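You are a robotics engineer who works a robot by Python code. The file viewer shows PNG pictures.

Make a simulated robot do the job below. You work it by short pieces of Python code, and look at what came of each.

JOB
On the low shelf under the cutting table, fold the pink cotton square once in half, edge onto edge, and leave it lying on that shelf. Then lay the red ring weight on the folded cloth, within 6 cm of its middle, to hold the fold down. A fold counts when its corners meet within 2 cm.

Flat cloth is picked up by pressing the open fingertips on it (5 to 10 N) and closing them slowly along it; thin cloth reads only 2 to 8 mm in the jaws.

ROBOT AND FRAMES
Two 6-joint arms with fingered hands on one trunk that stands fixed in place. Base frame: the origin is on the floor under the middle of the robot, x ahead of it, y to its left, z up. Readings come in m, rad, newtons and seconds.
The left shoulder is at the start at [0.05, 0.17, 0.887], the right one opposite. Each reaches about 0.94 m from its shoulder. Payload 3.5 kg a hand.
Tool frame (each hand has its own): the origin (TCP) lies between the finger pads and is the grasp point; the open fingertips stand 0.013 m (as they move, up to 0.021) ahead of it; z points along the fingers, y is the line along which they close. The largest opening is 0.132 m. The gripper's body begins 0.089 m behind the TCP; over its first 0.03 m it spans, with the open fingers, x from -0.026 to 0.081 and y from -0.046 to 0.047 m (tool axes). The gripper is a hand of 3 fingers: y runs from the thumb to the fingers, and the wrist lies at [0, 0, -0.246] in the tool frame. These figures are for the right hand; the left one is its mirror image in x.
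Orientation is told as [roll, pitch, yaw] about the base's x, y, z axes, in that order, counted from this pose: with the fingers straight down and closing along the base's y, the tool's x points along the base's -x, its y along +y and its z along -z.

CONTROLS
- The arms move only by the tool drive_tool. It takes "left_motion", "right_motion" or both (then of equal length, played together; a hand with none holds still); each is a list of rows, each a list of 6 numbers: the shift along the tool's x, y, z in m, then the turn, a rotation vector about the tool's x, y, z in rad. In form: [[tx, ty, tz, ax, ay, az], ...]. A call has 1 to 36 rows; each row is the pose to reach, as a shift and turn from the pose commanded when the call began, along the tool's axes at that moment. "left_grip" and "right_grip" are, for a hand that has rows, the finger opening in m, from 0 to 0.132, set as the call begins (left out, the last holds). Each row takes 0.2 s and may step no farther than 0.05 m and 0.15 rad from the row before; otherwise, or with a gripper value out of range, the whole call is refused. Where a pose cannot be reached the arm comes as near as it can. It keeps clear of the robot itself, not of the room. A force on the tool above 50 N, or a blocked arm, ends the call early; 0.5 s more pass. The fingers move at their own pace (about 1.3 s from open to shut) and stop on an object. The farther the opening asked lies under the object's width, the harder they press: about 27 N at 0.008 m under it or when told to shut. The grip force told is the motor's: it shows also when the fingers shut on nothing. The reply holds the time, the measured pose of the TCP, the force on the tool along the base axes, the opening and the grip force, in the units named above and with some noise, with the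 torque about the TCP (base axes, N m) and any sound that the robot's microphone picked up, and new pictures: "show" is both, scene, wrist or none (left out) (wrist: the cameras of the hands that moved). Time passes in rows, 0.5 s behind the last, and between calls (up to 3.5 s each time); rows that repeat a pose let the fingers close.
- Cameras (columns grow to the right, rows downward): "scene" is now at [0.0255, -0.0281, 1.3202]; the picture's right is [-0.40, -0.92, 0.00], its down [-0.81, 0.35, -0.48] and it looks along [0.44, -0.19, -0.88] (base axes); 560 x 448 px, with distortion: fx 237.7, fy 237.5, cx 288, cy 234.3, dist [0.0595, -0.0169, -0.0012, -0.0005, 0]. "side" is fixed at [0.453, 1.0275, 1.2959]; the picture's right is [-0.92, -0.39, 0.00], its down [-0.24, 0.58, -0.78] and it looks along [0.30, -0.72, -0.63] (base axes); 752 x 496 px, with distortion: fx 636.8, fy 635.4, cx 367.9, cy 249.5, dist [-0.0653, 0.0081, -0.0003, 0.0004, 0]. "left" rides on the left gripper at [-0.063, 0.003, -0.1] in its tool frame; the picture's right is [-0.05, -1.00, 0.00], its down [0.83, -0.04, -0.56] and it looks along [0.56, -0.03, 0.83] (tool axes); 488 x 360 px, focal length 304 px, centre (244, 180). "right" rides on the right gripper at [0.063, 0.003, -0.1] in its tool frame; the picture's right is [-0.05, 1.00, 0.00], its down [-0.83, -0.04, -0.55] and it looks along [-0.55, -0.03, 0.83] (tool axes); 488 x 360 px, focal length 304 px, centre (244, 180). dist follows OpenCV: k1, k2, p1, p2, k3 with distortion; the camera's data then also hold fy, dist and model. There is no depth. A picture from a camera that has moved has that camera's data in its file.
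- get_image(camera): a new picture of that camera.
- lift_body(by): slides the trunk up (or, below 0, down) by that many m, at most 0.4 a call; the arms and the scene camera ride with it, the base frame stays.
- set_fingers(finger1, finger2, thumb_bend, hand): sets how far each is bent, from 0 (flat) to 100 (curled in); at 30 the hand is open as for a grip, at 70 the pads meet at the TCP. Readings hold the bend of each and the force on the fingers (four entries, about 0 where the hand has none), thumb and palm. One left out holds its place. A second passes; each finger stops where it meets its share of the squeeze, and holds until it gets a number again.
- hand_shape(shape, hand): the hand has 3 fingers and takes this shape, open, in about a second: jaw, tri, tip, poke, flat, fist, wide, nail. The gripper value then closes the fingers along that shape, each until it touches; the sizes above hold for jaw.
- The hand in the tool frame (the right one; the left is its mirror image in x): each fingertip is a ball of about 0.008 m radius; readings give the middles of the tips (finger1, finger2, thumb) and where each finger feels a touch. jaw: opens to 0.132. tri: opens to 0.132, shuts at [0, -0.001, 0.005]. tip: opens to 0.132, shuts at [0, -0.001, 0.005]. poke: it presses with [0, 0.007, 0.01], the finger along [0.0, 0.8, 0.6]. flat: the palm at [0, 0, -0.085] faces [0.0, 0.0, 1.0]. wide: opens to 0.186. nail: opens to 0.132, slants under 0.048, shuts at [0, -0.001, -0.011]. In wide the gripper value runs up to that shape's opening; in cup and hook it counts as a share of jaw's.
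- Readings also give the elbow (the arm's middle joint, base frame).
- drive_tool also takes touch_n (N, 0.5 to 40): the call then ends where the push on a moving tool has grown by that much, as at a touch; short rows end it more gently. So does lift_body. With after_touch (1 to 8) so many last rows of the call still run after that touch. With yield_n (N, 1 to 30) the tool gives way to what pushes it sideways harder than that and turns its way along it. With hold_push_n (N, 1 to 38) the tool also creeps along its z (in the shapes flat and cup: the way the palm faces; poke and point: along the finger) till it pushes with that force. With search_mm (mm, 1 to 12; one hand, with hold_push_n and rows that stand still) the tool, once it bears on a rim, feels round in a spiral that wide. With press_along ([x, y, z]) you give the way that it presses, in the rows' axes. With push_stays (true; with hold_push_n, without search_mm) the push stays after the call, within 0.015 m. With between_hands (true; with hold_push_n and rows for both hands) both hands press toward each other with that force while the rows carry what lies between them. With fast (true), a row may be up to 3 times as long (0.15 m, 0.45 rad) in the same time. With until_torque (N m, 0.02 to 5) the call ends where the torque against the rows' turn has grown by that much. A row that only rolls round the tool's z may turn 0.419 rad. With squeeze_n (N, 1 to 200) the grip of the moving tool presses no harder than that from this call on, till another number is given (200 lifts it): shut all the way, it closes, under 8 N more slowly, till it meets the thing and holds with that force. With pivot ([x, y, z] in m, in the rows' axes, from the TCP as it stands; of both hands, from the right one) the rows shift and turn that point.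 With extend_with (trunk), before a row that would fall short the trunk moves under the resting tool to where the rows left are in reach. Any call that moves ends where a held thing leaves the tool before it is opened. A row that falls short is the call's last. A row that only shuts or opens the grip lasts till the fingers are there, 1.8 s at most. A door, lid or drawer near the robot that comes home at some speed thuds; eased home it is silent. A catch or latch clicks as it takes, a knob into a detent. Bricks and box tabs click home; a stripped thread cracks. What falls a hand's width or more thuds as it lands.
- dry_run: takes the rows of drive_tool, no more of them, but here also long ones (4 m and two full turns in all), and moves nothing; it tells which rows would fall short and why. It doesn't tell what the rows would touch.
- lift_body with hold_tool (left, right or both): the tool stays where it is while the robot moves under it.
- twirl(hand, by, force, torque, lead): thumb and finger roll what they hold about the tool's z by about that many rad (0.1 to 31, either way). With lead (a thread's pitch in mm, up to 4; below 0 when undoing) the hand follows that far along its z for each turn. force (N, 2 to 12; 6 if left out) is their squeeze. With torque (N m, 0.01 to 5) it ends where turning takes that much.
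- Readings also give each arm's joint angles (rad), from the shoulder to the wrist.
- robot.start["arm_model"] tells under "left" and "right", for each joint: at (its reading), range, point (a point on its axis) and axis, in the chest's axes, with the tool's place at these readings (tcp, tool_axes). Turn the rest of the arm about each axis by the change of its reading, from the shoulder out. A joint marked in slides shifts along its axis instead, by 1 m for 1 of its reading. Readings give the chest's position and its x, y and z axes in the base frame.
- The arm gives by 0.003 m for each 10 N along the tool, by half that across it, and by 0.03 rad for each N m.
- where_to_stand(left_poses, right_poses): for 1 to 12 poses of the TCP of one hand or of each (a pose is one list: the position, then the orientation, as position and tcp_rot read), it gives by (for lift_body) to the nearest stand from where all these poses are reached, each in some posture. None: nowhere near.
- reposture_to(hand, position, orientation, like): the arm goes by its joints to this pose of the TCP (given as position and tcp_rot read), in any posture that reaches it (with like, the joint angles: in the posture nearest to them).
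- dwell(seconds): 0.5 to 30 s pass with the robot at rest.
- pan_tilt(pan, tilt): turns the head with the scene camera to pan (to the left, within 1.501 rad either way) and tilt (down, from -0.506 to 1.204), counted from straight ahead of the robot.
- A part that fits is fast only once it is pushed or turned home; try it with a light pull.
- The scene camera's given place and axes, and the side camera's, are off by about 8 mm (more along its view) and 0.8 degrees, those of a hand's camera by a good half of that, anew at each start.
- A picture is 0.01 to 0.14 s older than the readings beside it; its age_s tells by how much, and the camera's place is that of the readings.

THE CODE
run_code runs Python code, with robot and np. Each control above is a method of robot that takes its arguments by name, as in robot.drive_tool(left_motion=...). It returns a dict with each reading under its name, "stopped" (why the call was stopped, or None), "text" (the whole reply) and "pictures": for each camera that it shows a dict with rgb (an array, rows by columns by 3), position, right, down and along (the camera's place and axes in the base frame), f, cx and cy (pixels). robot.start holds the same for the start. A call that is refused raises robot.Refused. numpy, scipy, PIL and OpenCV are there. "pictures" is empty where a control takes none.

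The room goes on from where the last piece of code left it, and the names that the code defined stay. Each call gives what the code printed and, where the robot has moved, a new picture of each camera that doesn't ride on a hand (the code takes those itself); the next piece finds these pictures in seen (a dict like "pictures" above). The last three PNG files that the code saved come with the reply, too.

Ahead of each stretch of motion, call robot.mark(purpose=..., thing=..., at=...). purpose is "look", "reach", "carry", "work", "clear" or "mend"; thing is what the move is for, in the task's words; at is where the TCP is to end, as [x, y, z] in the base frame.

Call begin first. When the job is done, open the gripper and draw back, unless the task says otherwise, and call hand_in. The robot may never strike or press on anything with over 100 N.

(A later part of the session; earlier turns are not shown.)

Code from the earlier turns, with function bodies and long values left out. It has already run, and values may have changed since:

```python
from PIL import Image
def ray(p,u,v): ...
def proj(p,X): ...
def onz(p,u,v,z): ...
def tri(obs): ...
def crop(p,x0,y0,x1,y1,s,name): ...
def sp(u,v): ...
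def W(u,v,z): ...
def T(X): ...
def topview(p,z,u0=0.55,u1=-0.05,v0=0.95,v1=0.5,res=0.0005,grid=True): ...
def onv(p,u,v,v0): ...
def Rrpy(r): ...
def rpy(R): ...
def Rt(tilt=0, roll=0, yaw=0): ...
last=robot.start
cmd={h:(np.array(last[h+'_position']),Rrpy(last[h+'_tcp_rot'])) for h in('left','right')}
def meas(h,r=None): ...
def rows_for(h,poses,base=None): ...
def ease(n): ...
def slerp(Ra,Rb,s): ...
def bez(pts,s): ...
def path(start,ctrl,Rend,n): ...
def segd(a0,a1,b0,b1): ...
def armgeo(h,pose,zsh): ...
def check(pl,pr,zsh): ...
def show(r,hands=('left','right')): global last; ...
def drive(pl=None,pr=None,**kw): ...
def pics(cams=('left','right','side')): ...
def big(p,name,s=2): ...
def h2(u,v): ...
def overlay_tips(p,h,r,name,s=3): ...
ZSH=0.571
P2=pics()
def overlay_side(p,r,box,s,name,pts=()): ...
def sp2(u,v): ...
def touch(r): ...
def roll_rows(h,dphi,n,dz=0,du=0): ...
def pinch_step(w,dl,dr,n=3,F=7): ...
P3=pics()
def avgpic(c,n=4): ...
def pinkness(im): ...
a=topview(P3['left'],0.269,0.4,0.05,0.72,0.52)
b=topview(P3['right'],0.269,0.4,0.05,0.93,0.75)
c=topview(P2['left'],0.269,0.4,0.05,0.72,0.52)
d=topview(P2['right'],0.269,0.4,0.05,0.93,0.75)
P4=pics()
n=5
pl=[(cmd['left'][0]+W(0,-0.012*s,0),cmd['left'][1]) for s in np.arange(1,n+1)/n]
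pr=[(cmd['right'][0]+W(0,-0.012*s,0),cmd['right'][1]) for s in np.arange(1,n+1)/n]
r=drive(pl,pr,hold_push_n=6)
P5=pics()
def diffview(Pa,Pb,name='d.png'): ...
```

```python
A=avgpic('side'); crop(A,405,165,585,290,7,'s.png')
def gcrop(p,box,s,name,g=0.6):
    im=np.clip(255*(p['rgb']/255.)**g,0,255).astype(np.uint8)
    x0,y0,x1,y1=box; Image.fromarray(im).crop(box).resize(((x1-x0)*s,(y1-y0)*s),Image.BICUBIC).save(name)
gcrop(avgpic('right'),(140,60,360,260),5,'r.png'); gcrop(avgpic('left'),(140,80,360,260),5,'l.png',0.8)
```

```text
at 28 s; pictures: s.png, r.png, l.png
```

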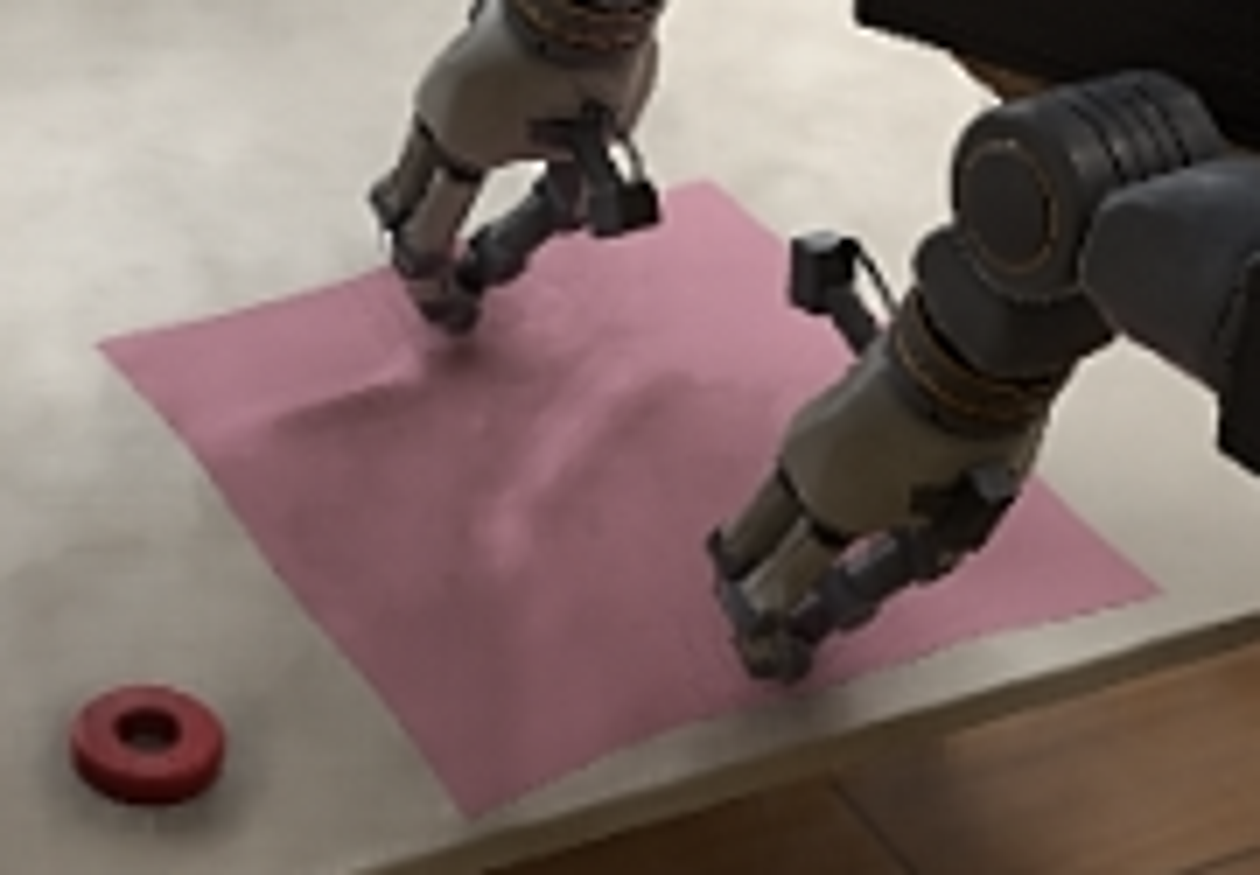

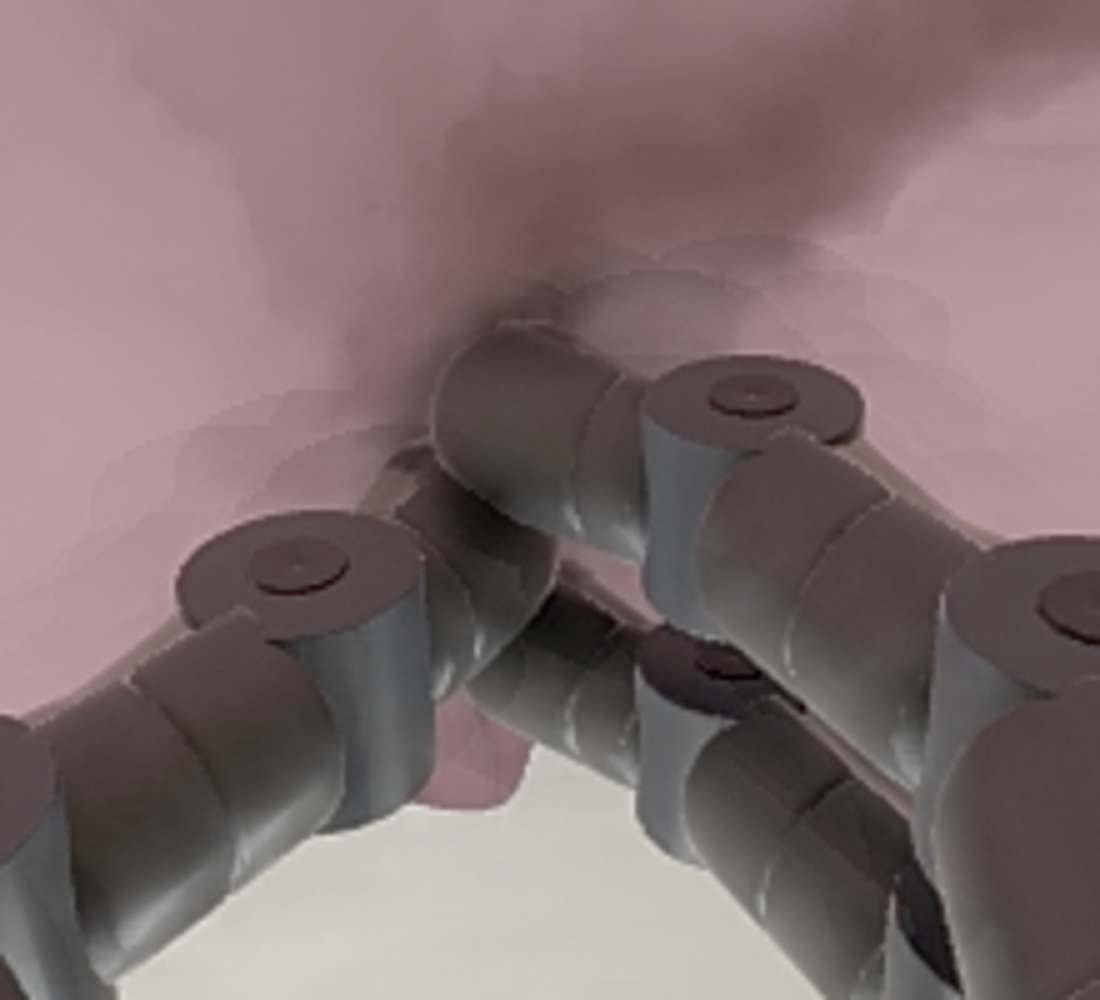

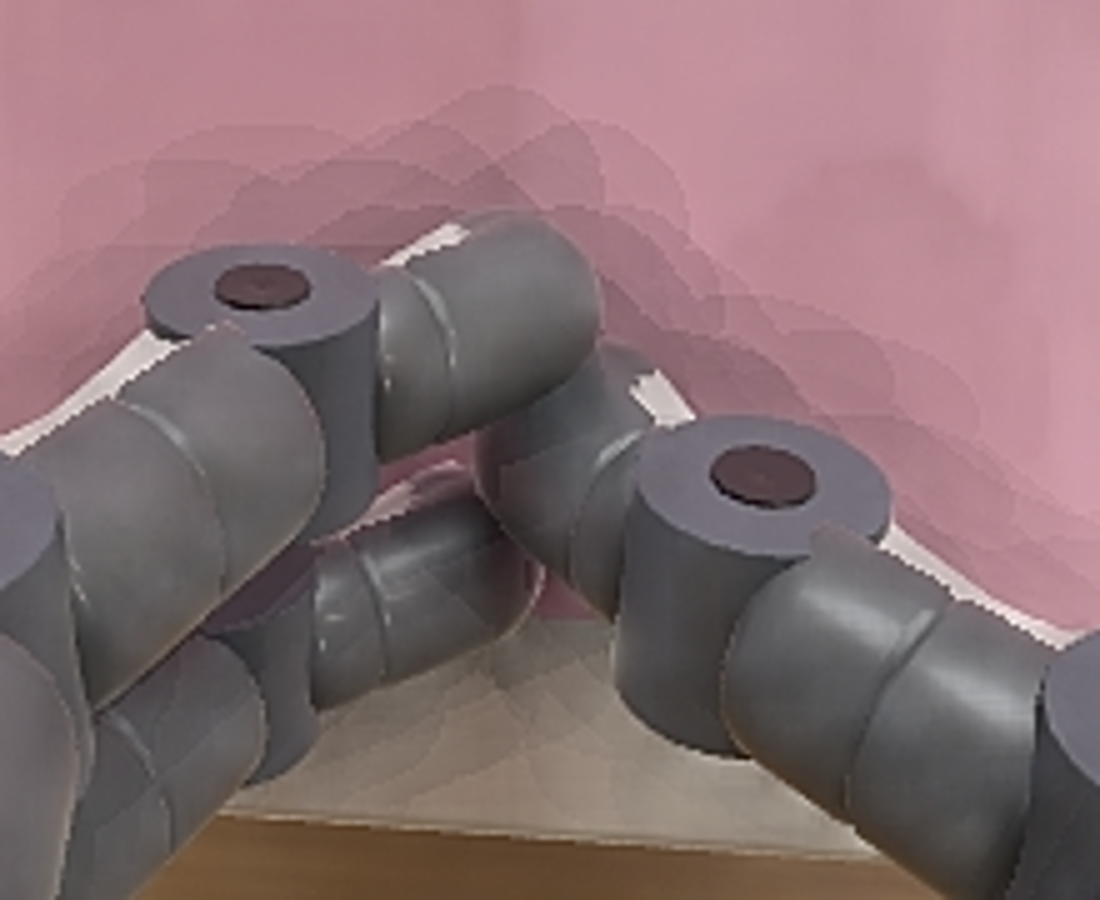

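```python
robot.mark(purpose='mend',thing='pink cotton square',at=list(map(float,cmd['right'][0]+W(0,0.004,0.02))))
n=4
pl=[(cmd['left'][0]+W(0,0.004*s,0.022*s),cmd['left'][1]) for s in ease(n)]
pr=[(cmd['right'][0]+W(0,0.004*s,0.022*s),cmd['right'][1]) for s in ease(n)]
r=drive(pl,pr)
for h in('left','right'): cmd[h]=meas(h,r)
show(r); touch(r)
P6=pics(); big(P6['left'],'l.png'); big(P6['right'],'r.png'); crop(P6['side'],405,165,585,290,7,'s.png')
```

```text
t 29.9 stopped None chest [0.0005, -0.0008, 0.5705]
left uvz [0.2326 0.595  0.3012] cmd err [0. 0. 0.] roterr [0. 0. 0.] F [-0.2121 -0.2121  0.    ] Tq [-0.0283  0.      0.02  ] w 0.0 gf 6.7 ff [0.1, 0.0, 0.1, 0.0, 0.0, 0.0]
    tips [[(0.2356), (0.608), (0.3002)], [(0.2417), (0.5836), (0.2955)], [(0.2301), (0.5963), (0.2978)]] tool [[-0.0119, 0.003, 0.0052], [0.0129, 0.0086, 0.0026], [-0.0002, -0.0027, 0.0034]]
right uvz [0.2399 0.8299 0.3024] cmd err [0. 0. 0.] roterr [0. 0. 0.] F [-0.5657 -0.5657  0.3   ] Tq [ 0.0354 -0.0071  0.01  ] w 0.0 gf 7.2 ff [0.1, 0.0, 0.1, 0.1, 0.0, 0.0]
    tips [[(0.2434), (0.8195), (0.2952)], [(0.244), (0.8432), (0.2997)], [(0.2342), (0.8303), (0.2984)]] tool [[0.0119, 0.0031, 0.0045], [-0.0121, 0.0038, 0.0064], [0.0006, -0.0059, 0.0035]]
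at 31 s; pictures: scene, side, l.png, r.png, s.png
```

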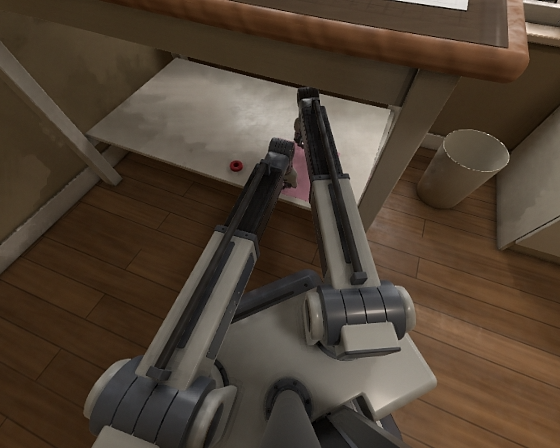

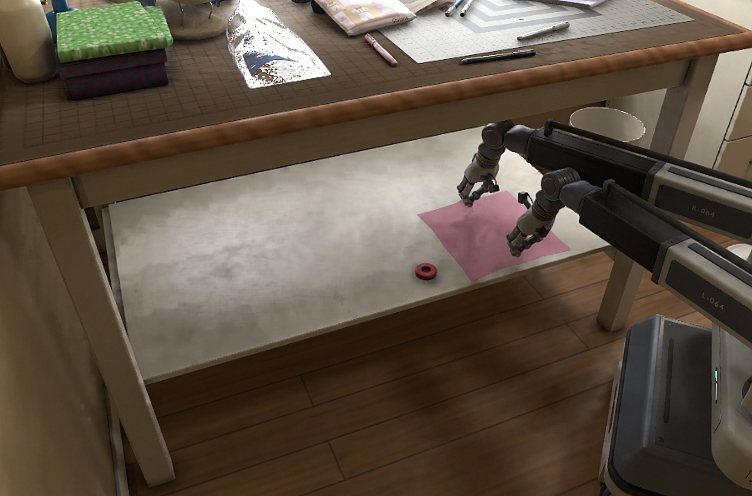

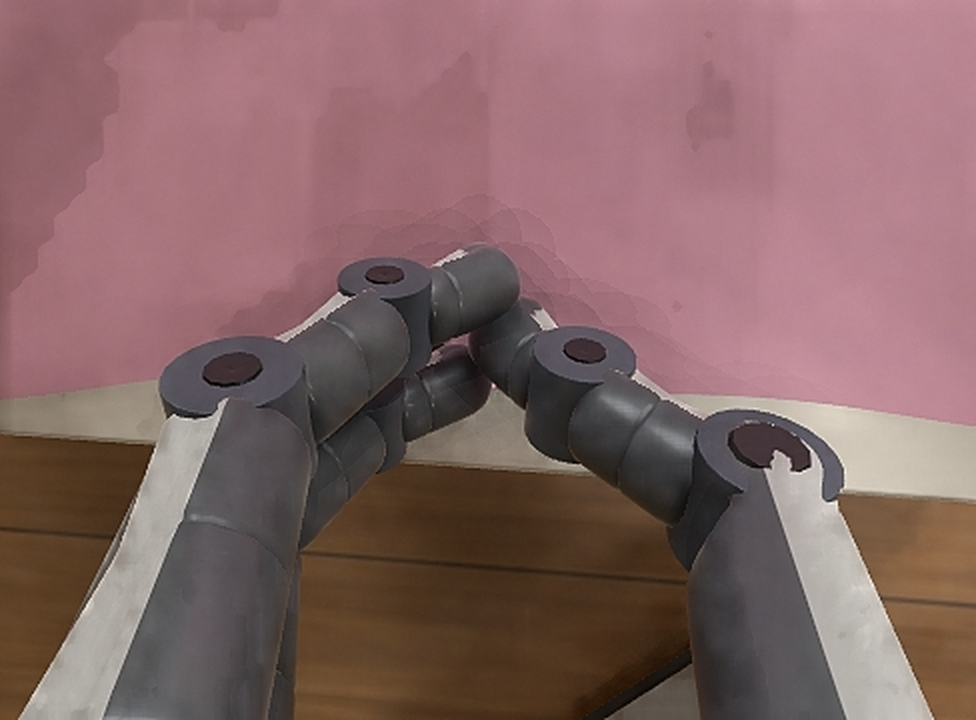

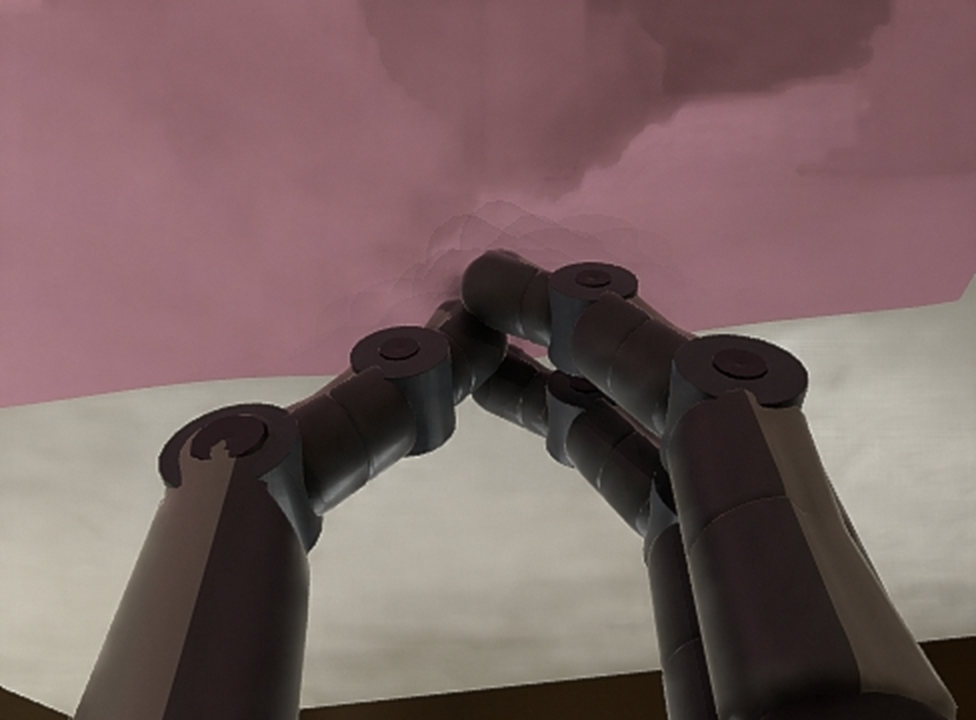

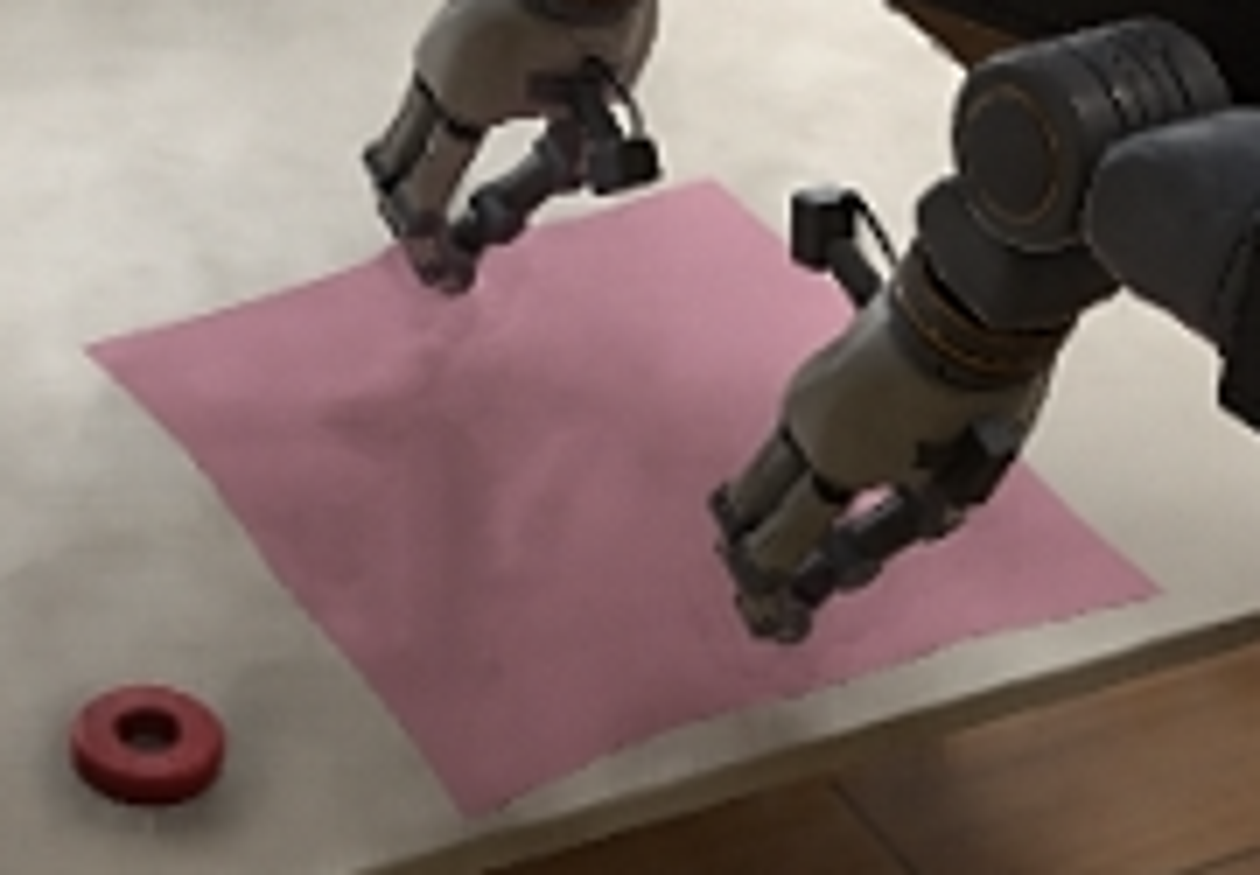

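```python
robot.mark(purpose='mend',thing='pink cotton square',at=list(map(float,W(0.236,0.836,0.268))))
r=robot.hand_shape(shape='wide',hand='left'); r=robot.hand_shape(shape='wide',hand='right'); show(r); print(r['left_bend'],r['right_bend'])
P7=pics(); big(P7['left'],'l.png'); big(P7['right'],'r.png')
Image.fromarray(topview(P7['side'],0.271)).save('ts.png')
```

```text
t 33.6 stopped None chest [0.0005, -0.0008, 0.5705]
left uvz [0.2326 0.5951 0.3007] cmd err [ 0.0001  0.0001 -0.0005] roterr [0. 0. 0.] F [0.2828 0.8485 0.2   ] Tq [0.0071 0.0071 0.01  ] w 0.1859 gf 0.1 ff [0.0, 0.0, 0.0, 0.0, 0.1, 0.1]
    tips [[(0.3339), (0.6026), (0.3256)], [(0.333), (0.5795), (0.317)], [(0.1295), (0.5896), (0.3077)]] tool [[-0.012, 0.103, -0.0132], [0.0126, 0.1014, -0.0122], [0.0003, -0.1022, -0.0166]]
right uvz [0.2399 0.8299 0.302 ] cmd err [ 0.      0.     -0.0004] roterr [0. 0. 0.] F [ 0.6364 -0.3536 -0.6   ] Tq [ 0.0141  0.0141 -0.01  ] w 0.1467 gf 0.0 ff [0.2, 0.0, 0.1, 0.1, 0.0, 0.1]
    tips [[(0.3353), (0.8145), (0.314)], [(0.3351), (0.8378), (0.3193)], [(0.1446), (0.8273), (0.3034)]] tool [[0.0129, 0.0962, -0.0083], [-0.011, 0.0962, -0.0073], [0.0009, -0.0948, -0.0093]]
[1.0, 2.0, 0.0] [7.0, 8.0, 34.0]
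at 34 s; pictures: scene, side, l.png, r.png, ts.png
```

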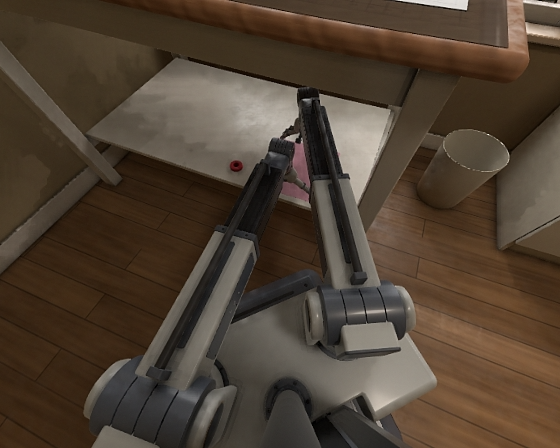

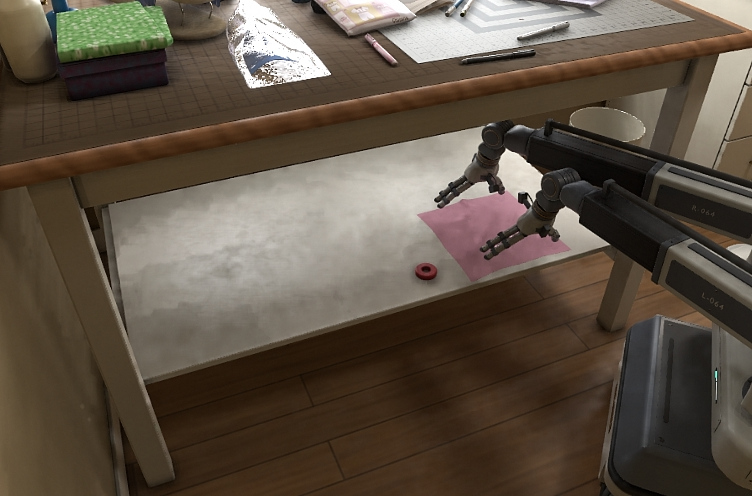

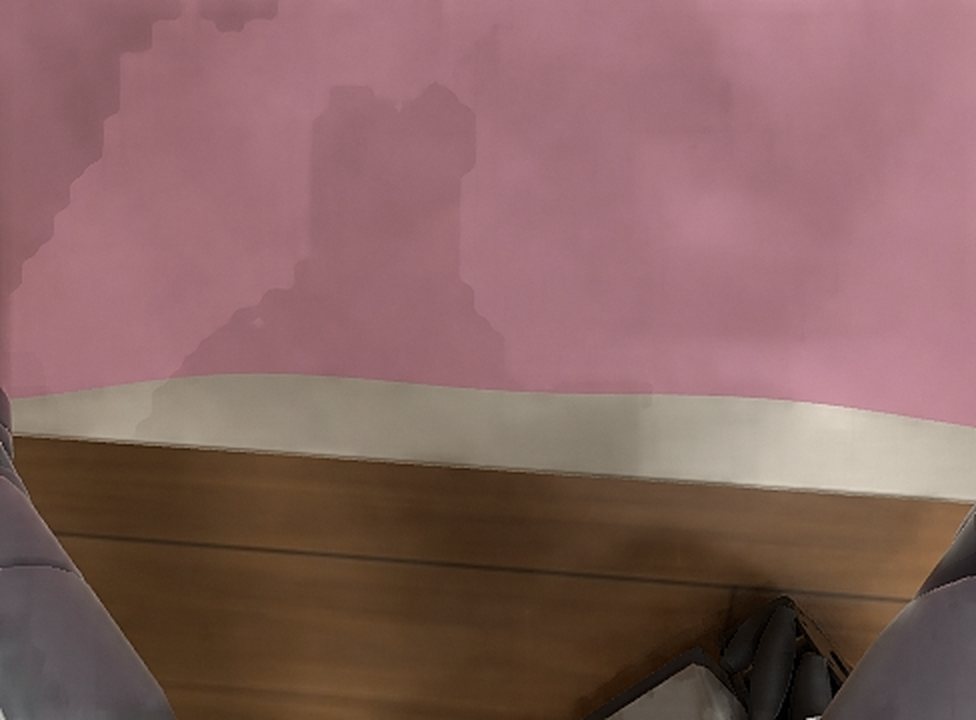

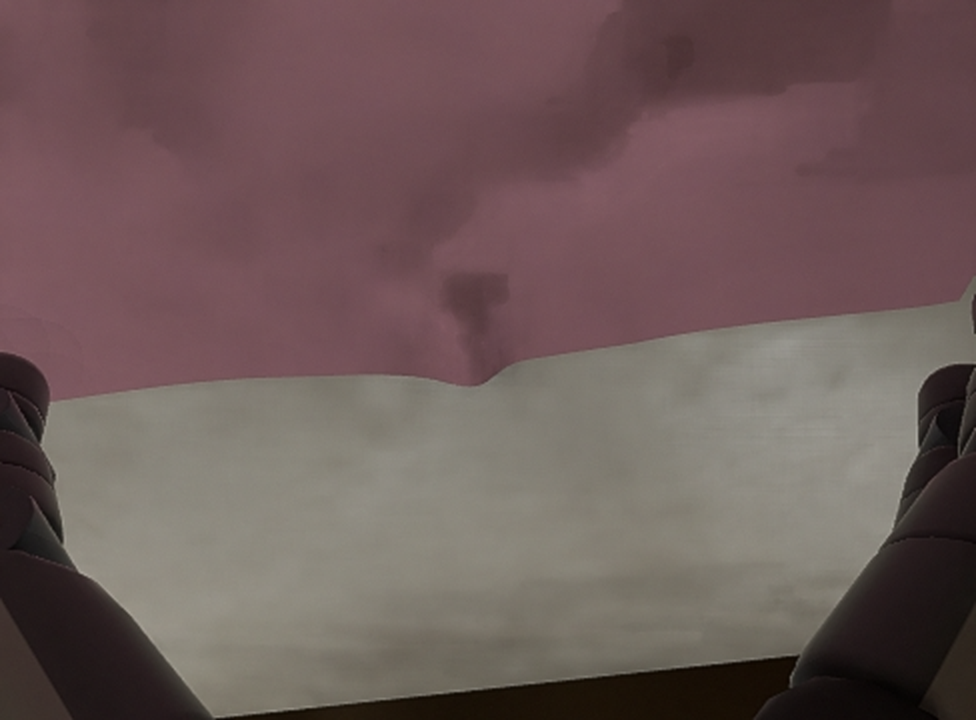

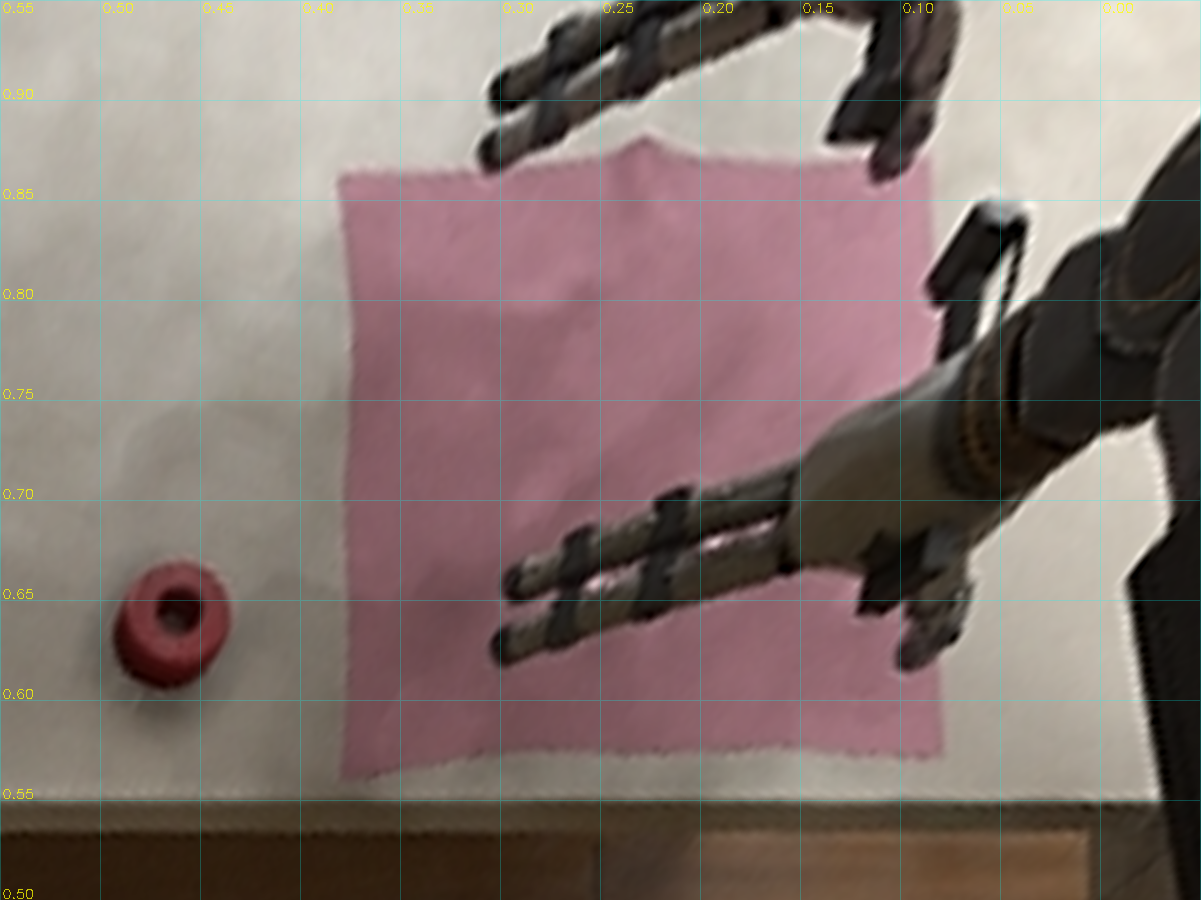

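```python
gl=(W(0.2295,0.606,0.2675),Rt(17,2.1,-1.5)); gr=(W(0.2335,0.838,0.2675),Rt(15.5,2.0,-1.5))
print(check(gl,gr,ZSH))
n=6
pl=path(cmd['left'],[W(0.2295,0.606,0.285),gl[0]],gl[1],n); pr=path(cmd['right'],[W(0.2335,0.838,0.285),gr[0]],gr[1],n)
r=drive(pl,pr); show(r); touch(r)
```

```text
left L=0.626 apron=0.128 leg=0.258 | right L=0.694 apron=0.099 leg=0.108 | arms 0.106
t 35.5 stopped None chest [0.0005, -0.0008, 0.5705]
left uvz [0.229  0.6054 0.2674] cmd err [-0.0005 -0.0006 -0.0001] roterr [-0.0064 -0.0015  0.0024] F [ 0.6364  0.0707 -0.1   ] Tq [0.     0.0141 0.    ] w 0.1859 gf 0.1 ff [0.1, 0.0, 0.1, 0.0, 0.0, 0.0]
    tips [[(0.3311), (0.6153), (0.2872)], [(0.3304), (0.5921), (0.2789)], [(0.1264), (0.5978), (0.2795)]] tool [[-0.012, 0.103, -0.0132], [0.0126, 0.1014, -0.0122], [0.0003, -0.1022, -0.0166]]
right uvz [0.2325 0.8382 0.2689] cmd err [-0.001   0.0002  0.0014] roterr [ 0.0023  0.0018 -0.0043] F [-0.3536  0.495   0.2   ] Tq [ 0.0141  0.0283 -0.02  ] w 0.1856 gf 0.0 ff [0.0, 0.1, 0.0, 0.1, 0.0, 0.1]
    tips [[(0.3351), (0.827), (0.282)], [(0.3326), (0.849), (0.2879)], [(0.1294), (0.8318), (0.2803)]] tool [[0.0113, 0.1026, -0.0128], [-0.0115, 0.101, -0.0127], [-0.0009, -0.1028, -0.0155]]
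at 36 s; pictures: scene, side
```

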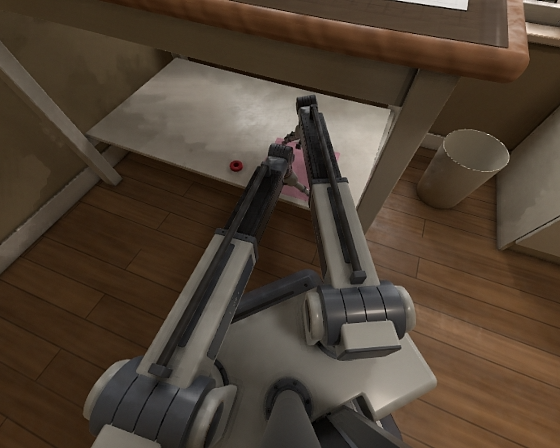

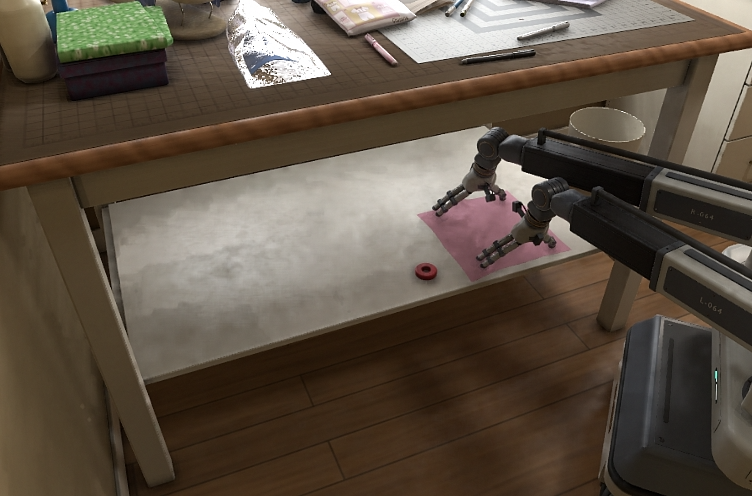

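```python
robot.mark(purpose='work',thing='pink cotton square',at=list(map(float,W(0.233,0.838,0.283))))
for h in('left','right'): cmd[h]=meas(h,last)
r=drive(roll_rows('left',0.0,4,dz=-0.001),roll_rows('right',-0.007,4,dz=-0.003),hold_push_n=6)
for h in('left','right'): cmd[h]=meas(h,r)
show(r); touch(r); print(r['left_tcp_rot'],r['right_tcp_rot'])
P8=pics()
```

```text
t 36.8 stopped None chest [0.0001, -0.0006, 0.5706]
left uvz [0.2275 0.6071 0.2642] cmd err [0. 0. 0.] roterr [0. 0. 0.] F [-2.192  -0.2121  4.8   ] Tq [ 0.0495 -0.2051  0.01  ] w 0.1856 gf 0.1 ff [0.0, 0.0, 0.0, 0.0, 0.4, 0.1]
    tips [[(0.3299), (0.617), (0.283)], [(0.3304), (0.5936), (0.2759)], [(0.1251), (0.5995), (0.2773)]] tool [[-0.012, 0.103, -0.0132], [0.0125, 0.1028, -0.0134], [0.0003, -0.1022, -0.0166]]
right uvz [0.2348 0.8391 0.2631] cmd err [0. 0. 0.] roterr [0. 0. 0.] F [ 0.7071 -0.8485  6.1   ] Tq [ 0.0071 -0.2616 -0.01  ] w 0.1863 gf 0.1 ff [0.0, 0.1, 0.0, 0.1, 0.5, 0.0]
    tips [[(0.3375), (0.8278), (0.2751)], [(0.335), (0.8497), (0.2811)], [(0.1317), (0.8326), (0.2755)]] tool [[0.0113, 0.1026, -0.0128], [-0.0115, 0.101, -0.0127], [-0.0009, -0.1028, -0.0155]]
left_touch: [-, -, [0.0033, -0.1026, -0.0079]]
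right_touch: [-, -, [0.0016, -0.1018, -0.0076]]
[0.027, -0.303, -0.817] [0.028, -0.273, -0.823]
at 37 s; pictures: scene, side
```

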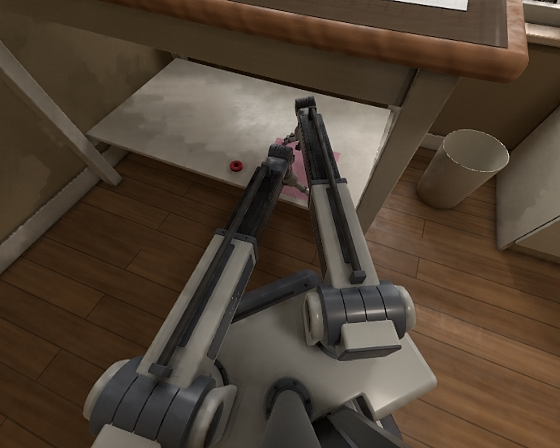

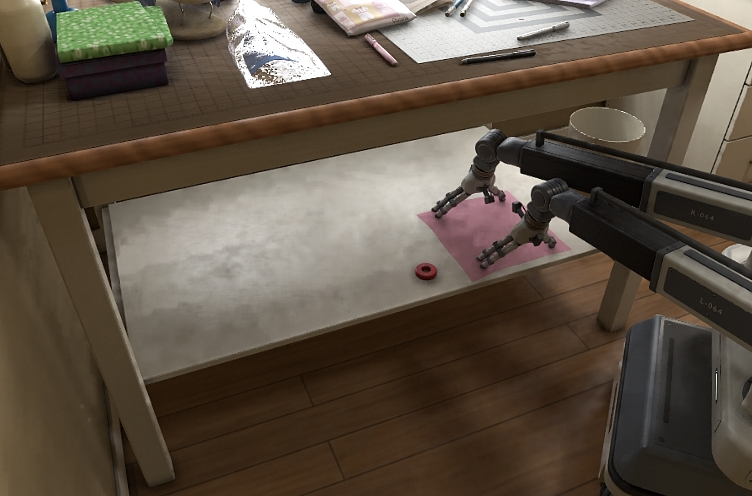

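```python
def close_step(w,rise,dl=0,dr=0,n=4,F=6,dul=0,dur=0,**kw):
    def rows(h,dphi,du):
        out=roll_rows(h,dphi,n,du=du); zt=cmd[h][1][:,2]
        return [(p-zt*rise*min(1,(i+1)/max(1,n-2)),R) for i,(p,R) in enumerate(out)]
    r=drive(rows('left',dl,dul),rows('right',dr,dur),left_grip=w,right_grip=w,hold_push_n=F,**kw)
    for h in('left','right'): cmd[h]=meas(h,r)
    show(r); touch(r); print(r['left_tcp_rot'],r['right_tcp_rot']); return r
r=close_step(0.166,0.0065,dl=0.0,dr=-0.004)
P9=pics(); big(P9['left'],'l.png'); big(P9['right'],'r.png'); crop(P9['side'],405,165,585,290,7,'s.png')
```

```text
t 38.1 stopped None chest [-0.0001, -0.0005, 0.5706]
left uvz [0.2273 0.6051 0.2684] cmd err [0. 0. 0.] roterr [0. 0. 0.] F [-0.5657 -0.4243  6.8   ] Tq [ 0.0707 -0.0849 -0.02  ] w 0.1709 gf 6.5 ff [0.1, 0.0, 0.1, 0.0, 0.4, 0.1]
    tips [[(0.3153), (0.6173), (0.2791)], [(0.3215), (0.594), (0.2756)], [(0.1304), (0.5998), (0.2748)]] tool [[-0.012, 0.0886, -0.0044], [0.0115, 0.0941, -0.008], [0.0001, -0.0967, -0.01]]
right uvz [0.2327 0.8377 0.2693] cmd err [0. 0. 0.] roterr [0. 0. 0.] F [-0.6364  0.3536  9.7   ] Tq [ 0.0495 -0.2192 -0.04  ] w 0.1699 gf 7.1 ff [0.4, 0.0, 0.0, 0.1, 0.7, 0.0]
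    tips [[(0.3261), (0.8272), (0.2753)], [(0.3176), (0.8513), (0.2773)], [(0.1391), (0.8317), (0.2755)]] tool [[0.012, 0.0931, -0.0074], [-0.0121, 0.0854, -0.0029], [0.0006, -0.0936, -0.0089]]
left_touch: [-, -, [0.0026, -0.0967, -0.0025]]
right_touch: [[0.0138, 0.0922, 0.0001], -, [0.0022, -0.0945, -0.0018]]
[0.034, -0.305, -0.819] [0.024, -0.273, -0.824]
at 38 s; pictures: scene, side, l.png, r.png, s.png
```

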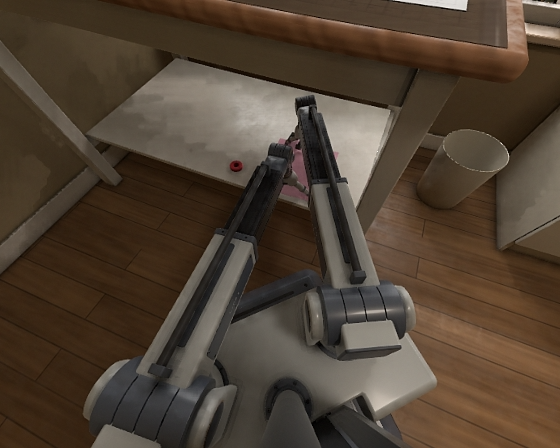

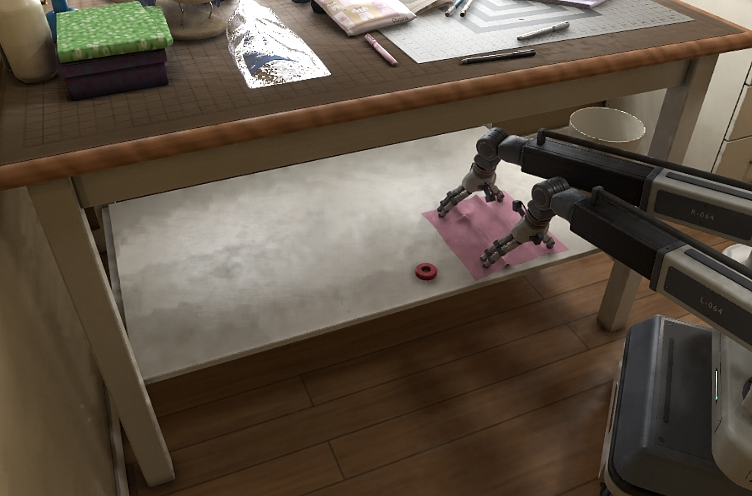

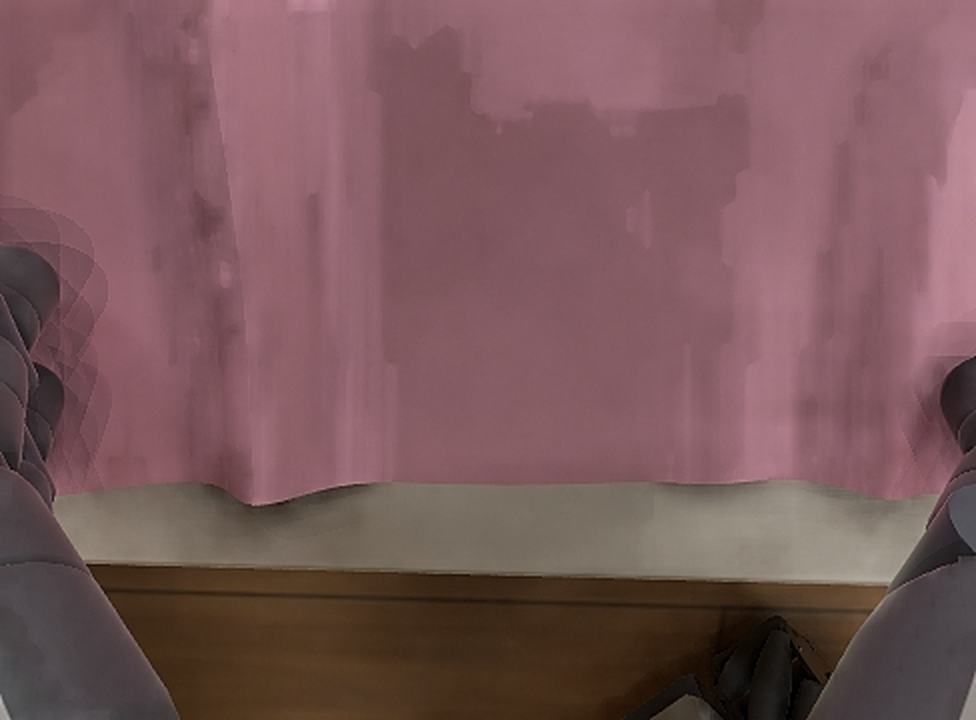

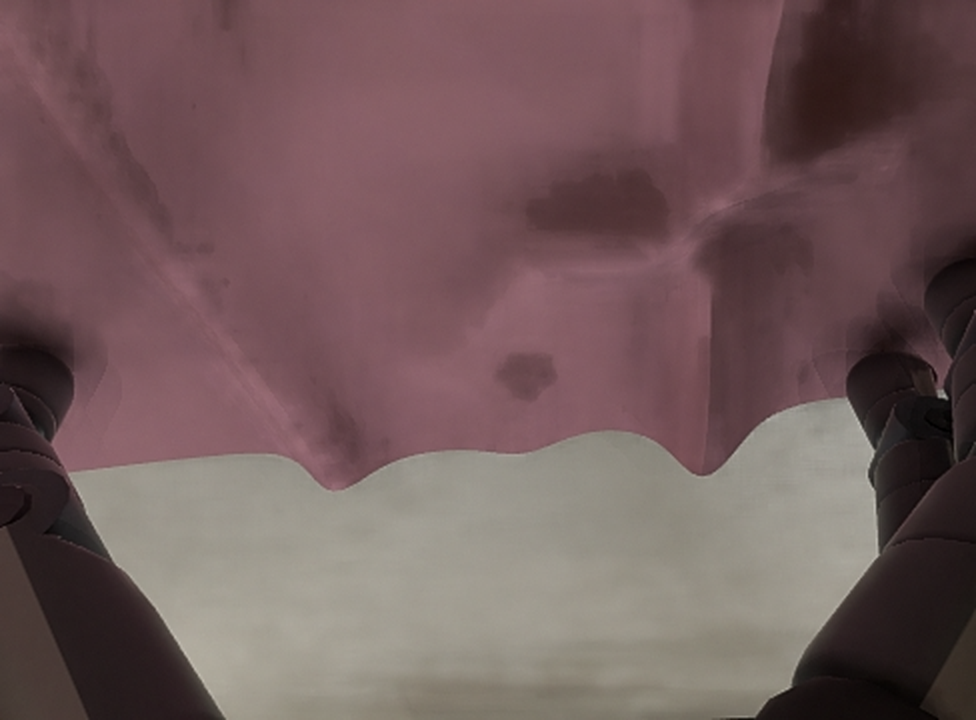

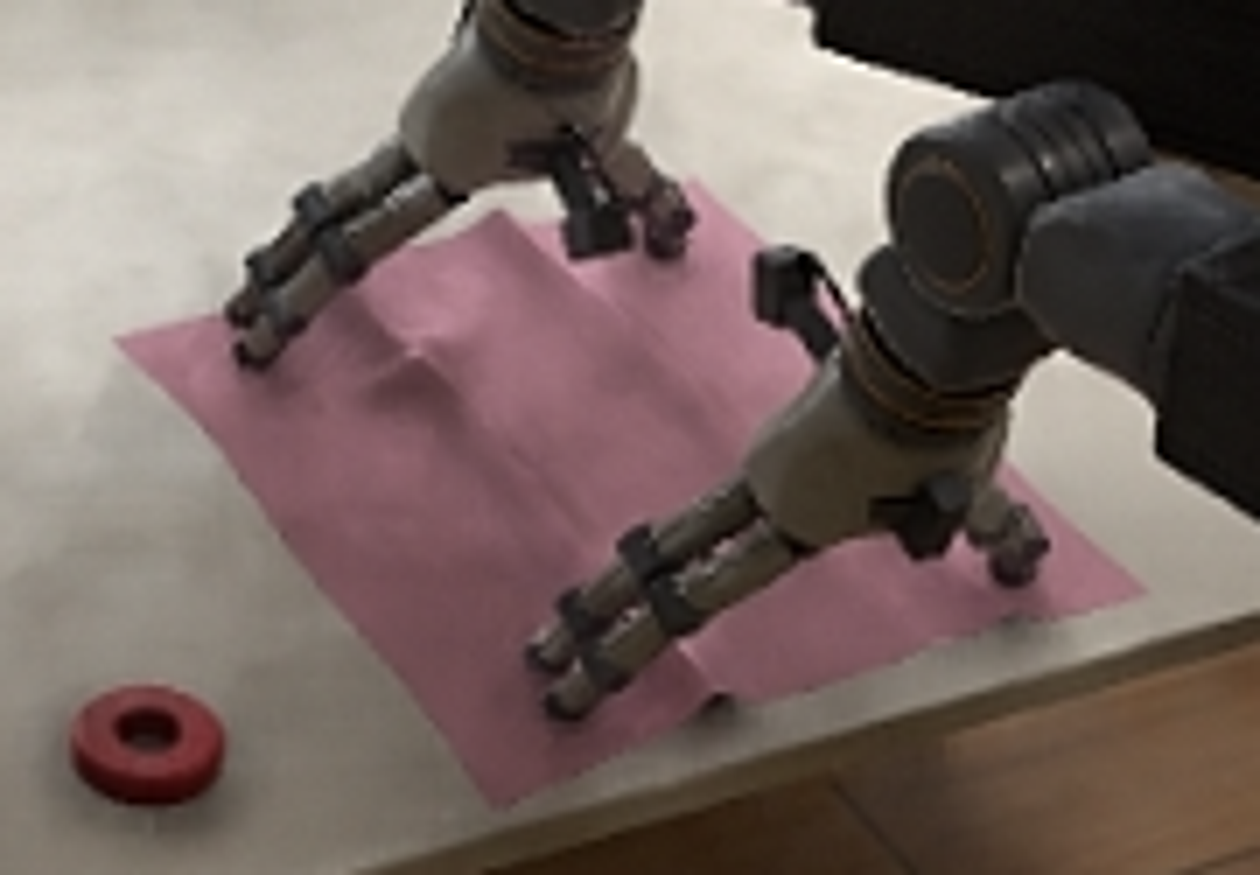

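```python
def sp7(u,v): return (405+(u+0.5)/7-0.5,165+(v+0.5)/7-0.5)
S9=P9['side']
def tt(obs): 
    X,e=tri(obs); return T(X),np.round(e,4)
print('near left ridge',tt([(P9['left'],*h2(255,506)),(S9,*sp7(716,692))]))
print('near right ridge',tt([(P9['left'],*h2(895,499)),(S9,*sp7(1025,615))]))
print('far right ridge',tt([(P9['right'],*h2(337,491)),(S9,*sp7(497,209))]))
print('mid left ridge',tt([(P9['right'],*h2(690,230)),(S9,*sp7(415,350))]))
for z in (0.275,0.28,0.285,0.29): print(z,'far left ridge',T(onz(P9['right'],*h2(704,476),z)),'far right',T(onz(P9['right'],*h2(337,491),z)),'near left',T(onz(P9['left'],*h2(255,506),z)))
for n_,uv in dict(NL=(503,810),FL=(113,339),FR=(693,178),NR=(1150,593)).items(): print(n_,T(onz(S9,*sp7(*uv),0.270)))
for n_,uv in dict(NL=(474,822),FL=(84,347),FR=(712,179),NR=(1164,592)).items(): print('before',n_,T(onz(S9,*sp7(*uv),0.270)))
a=topview(P9['left'],0.269,0.4,0.05,0.72,0.52); b=topview(P9['right'],0.269,0.4,0.05,0.93,0.75)
c=topview(P7['left'],0.269,0.4,0.05,0.72,0.52); d=topview(P7['right'],0.269,0.4,0.05,0.93,0.75)
im=np.hstack([np.vstack([d,c]),np.vstack([b,a])]); Image.fromarray(np.clip(im*1.4,0,255).astype(np.uint8)).save('t.png')
```

```text
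near left ridge (array([0.2701, 0.5754, 0.2812]), array([0.0009, 0.0009]))
near right ridge (array([0.1407, 0.5756, 0.2743]), array([0.0027, 0.0027]))
far right ridge (array([0.1964, 0.8637, 0.2865]), array([0.0022, 0.0022]))
mid left ridge (array([0.2647, 0.806 , 0.2768]), array([0.0011, 0.0011]))
0.275 far left ridge [0.2823 0.886  0.275 ] far right [0.1916 0.8803 0.275 ] near left [0.2721 0.5712 0.275 ]
0.28 far left ridge [0.2793 0.8768 0.28  ] far right [0.1947 0.8715 0.28  ] near left [0.2699 0.5741 0.28  ]
0.285 far left ridge [0.2763 0.8676 0.285 ] far right [0.1978 0.8626 0.285 ] near left [0.2677 0.577  0.285 ]
0.29 far left ridge [0.2733 0.8584 0.29  ] far right [0.2009 0.8538 0.29  ] near left [0.2655 0.58   0.29  ]
NL [0.365  0.5604 0.27  ]
FL [0.3668 0.8643 0.27  ]
FR [0.0921 0.8766 0.27  ]
NR [0.0826 0.5742 0.27  ]
before NL [0.3774 0.5588 0.27  ]
before FL [0.3798 0.8638 0.27  ]
before FR [0.0851 0.8729 0.27  ]
before NR [0.0774 0.5726 0.27  ]
at 38 s; pictures: t.png
```

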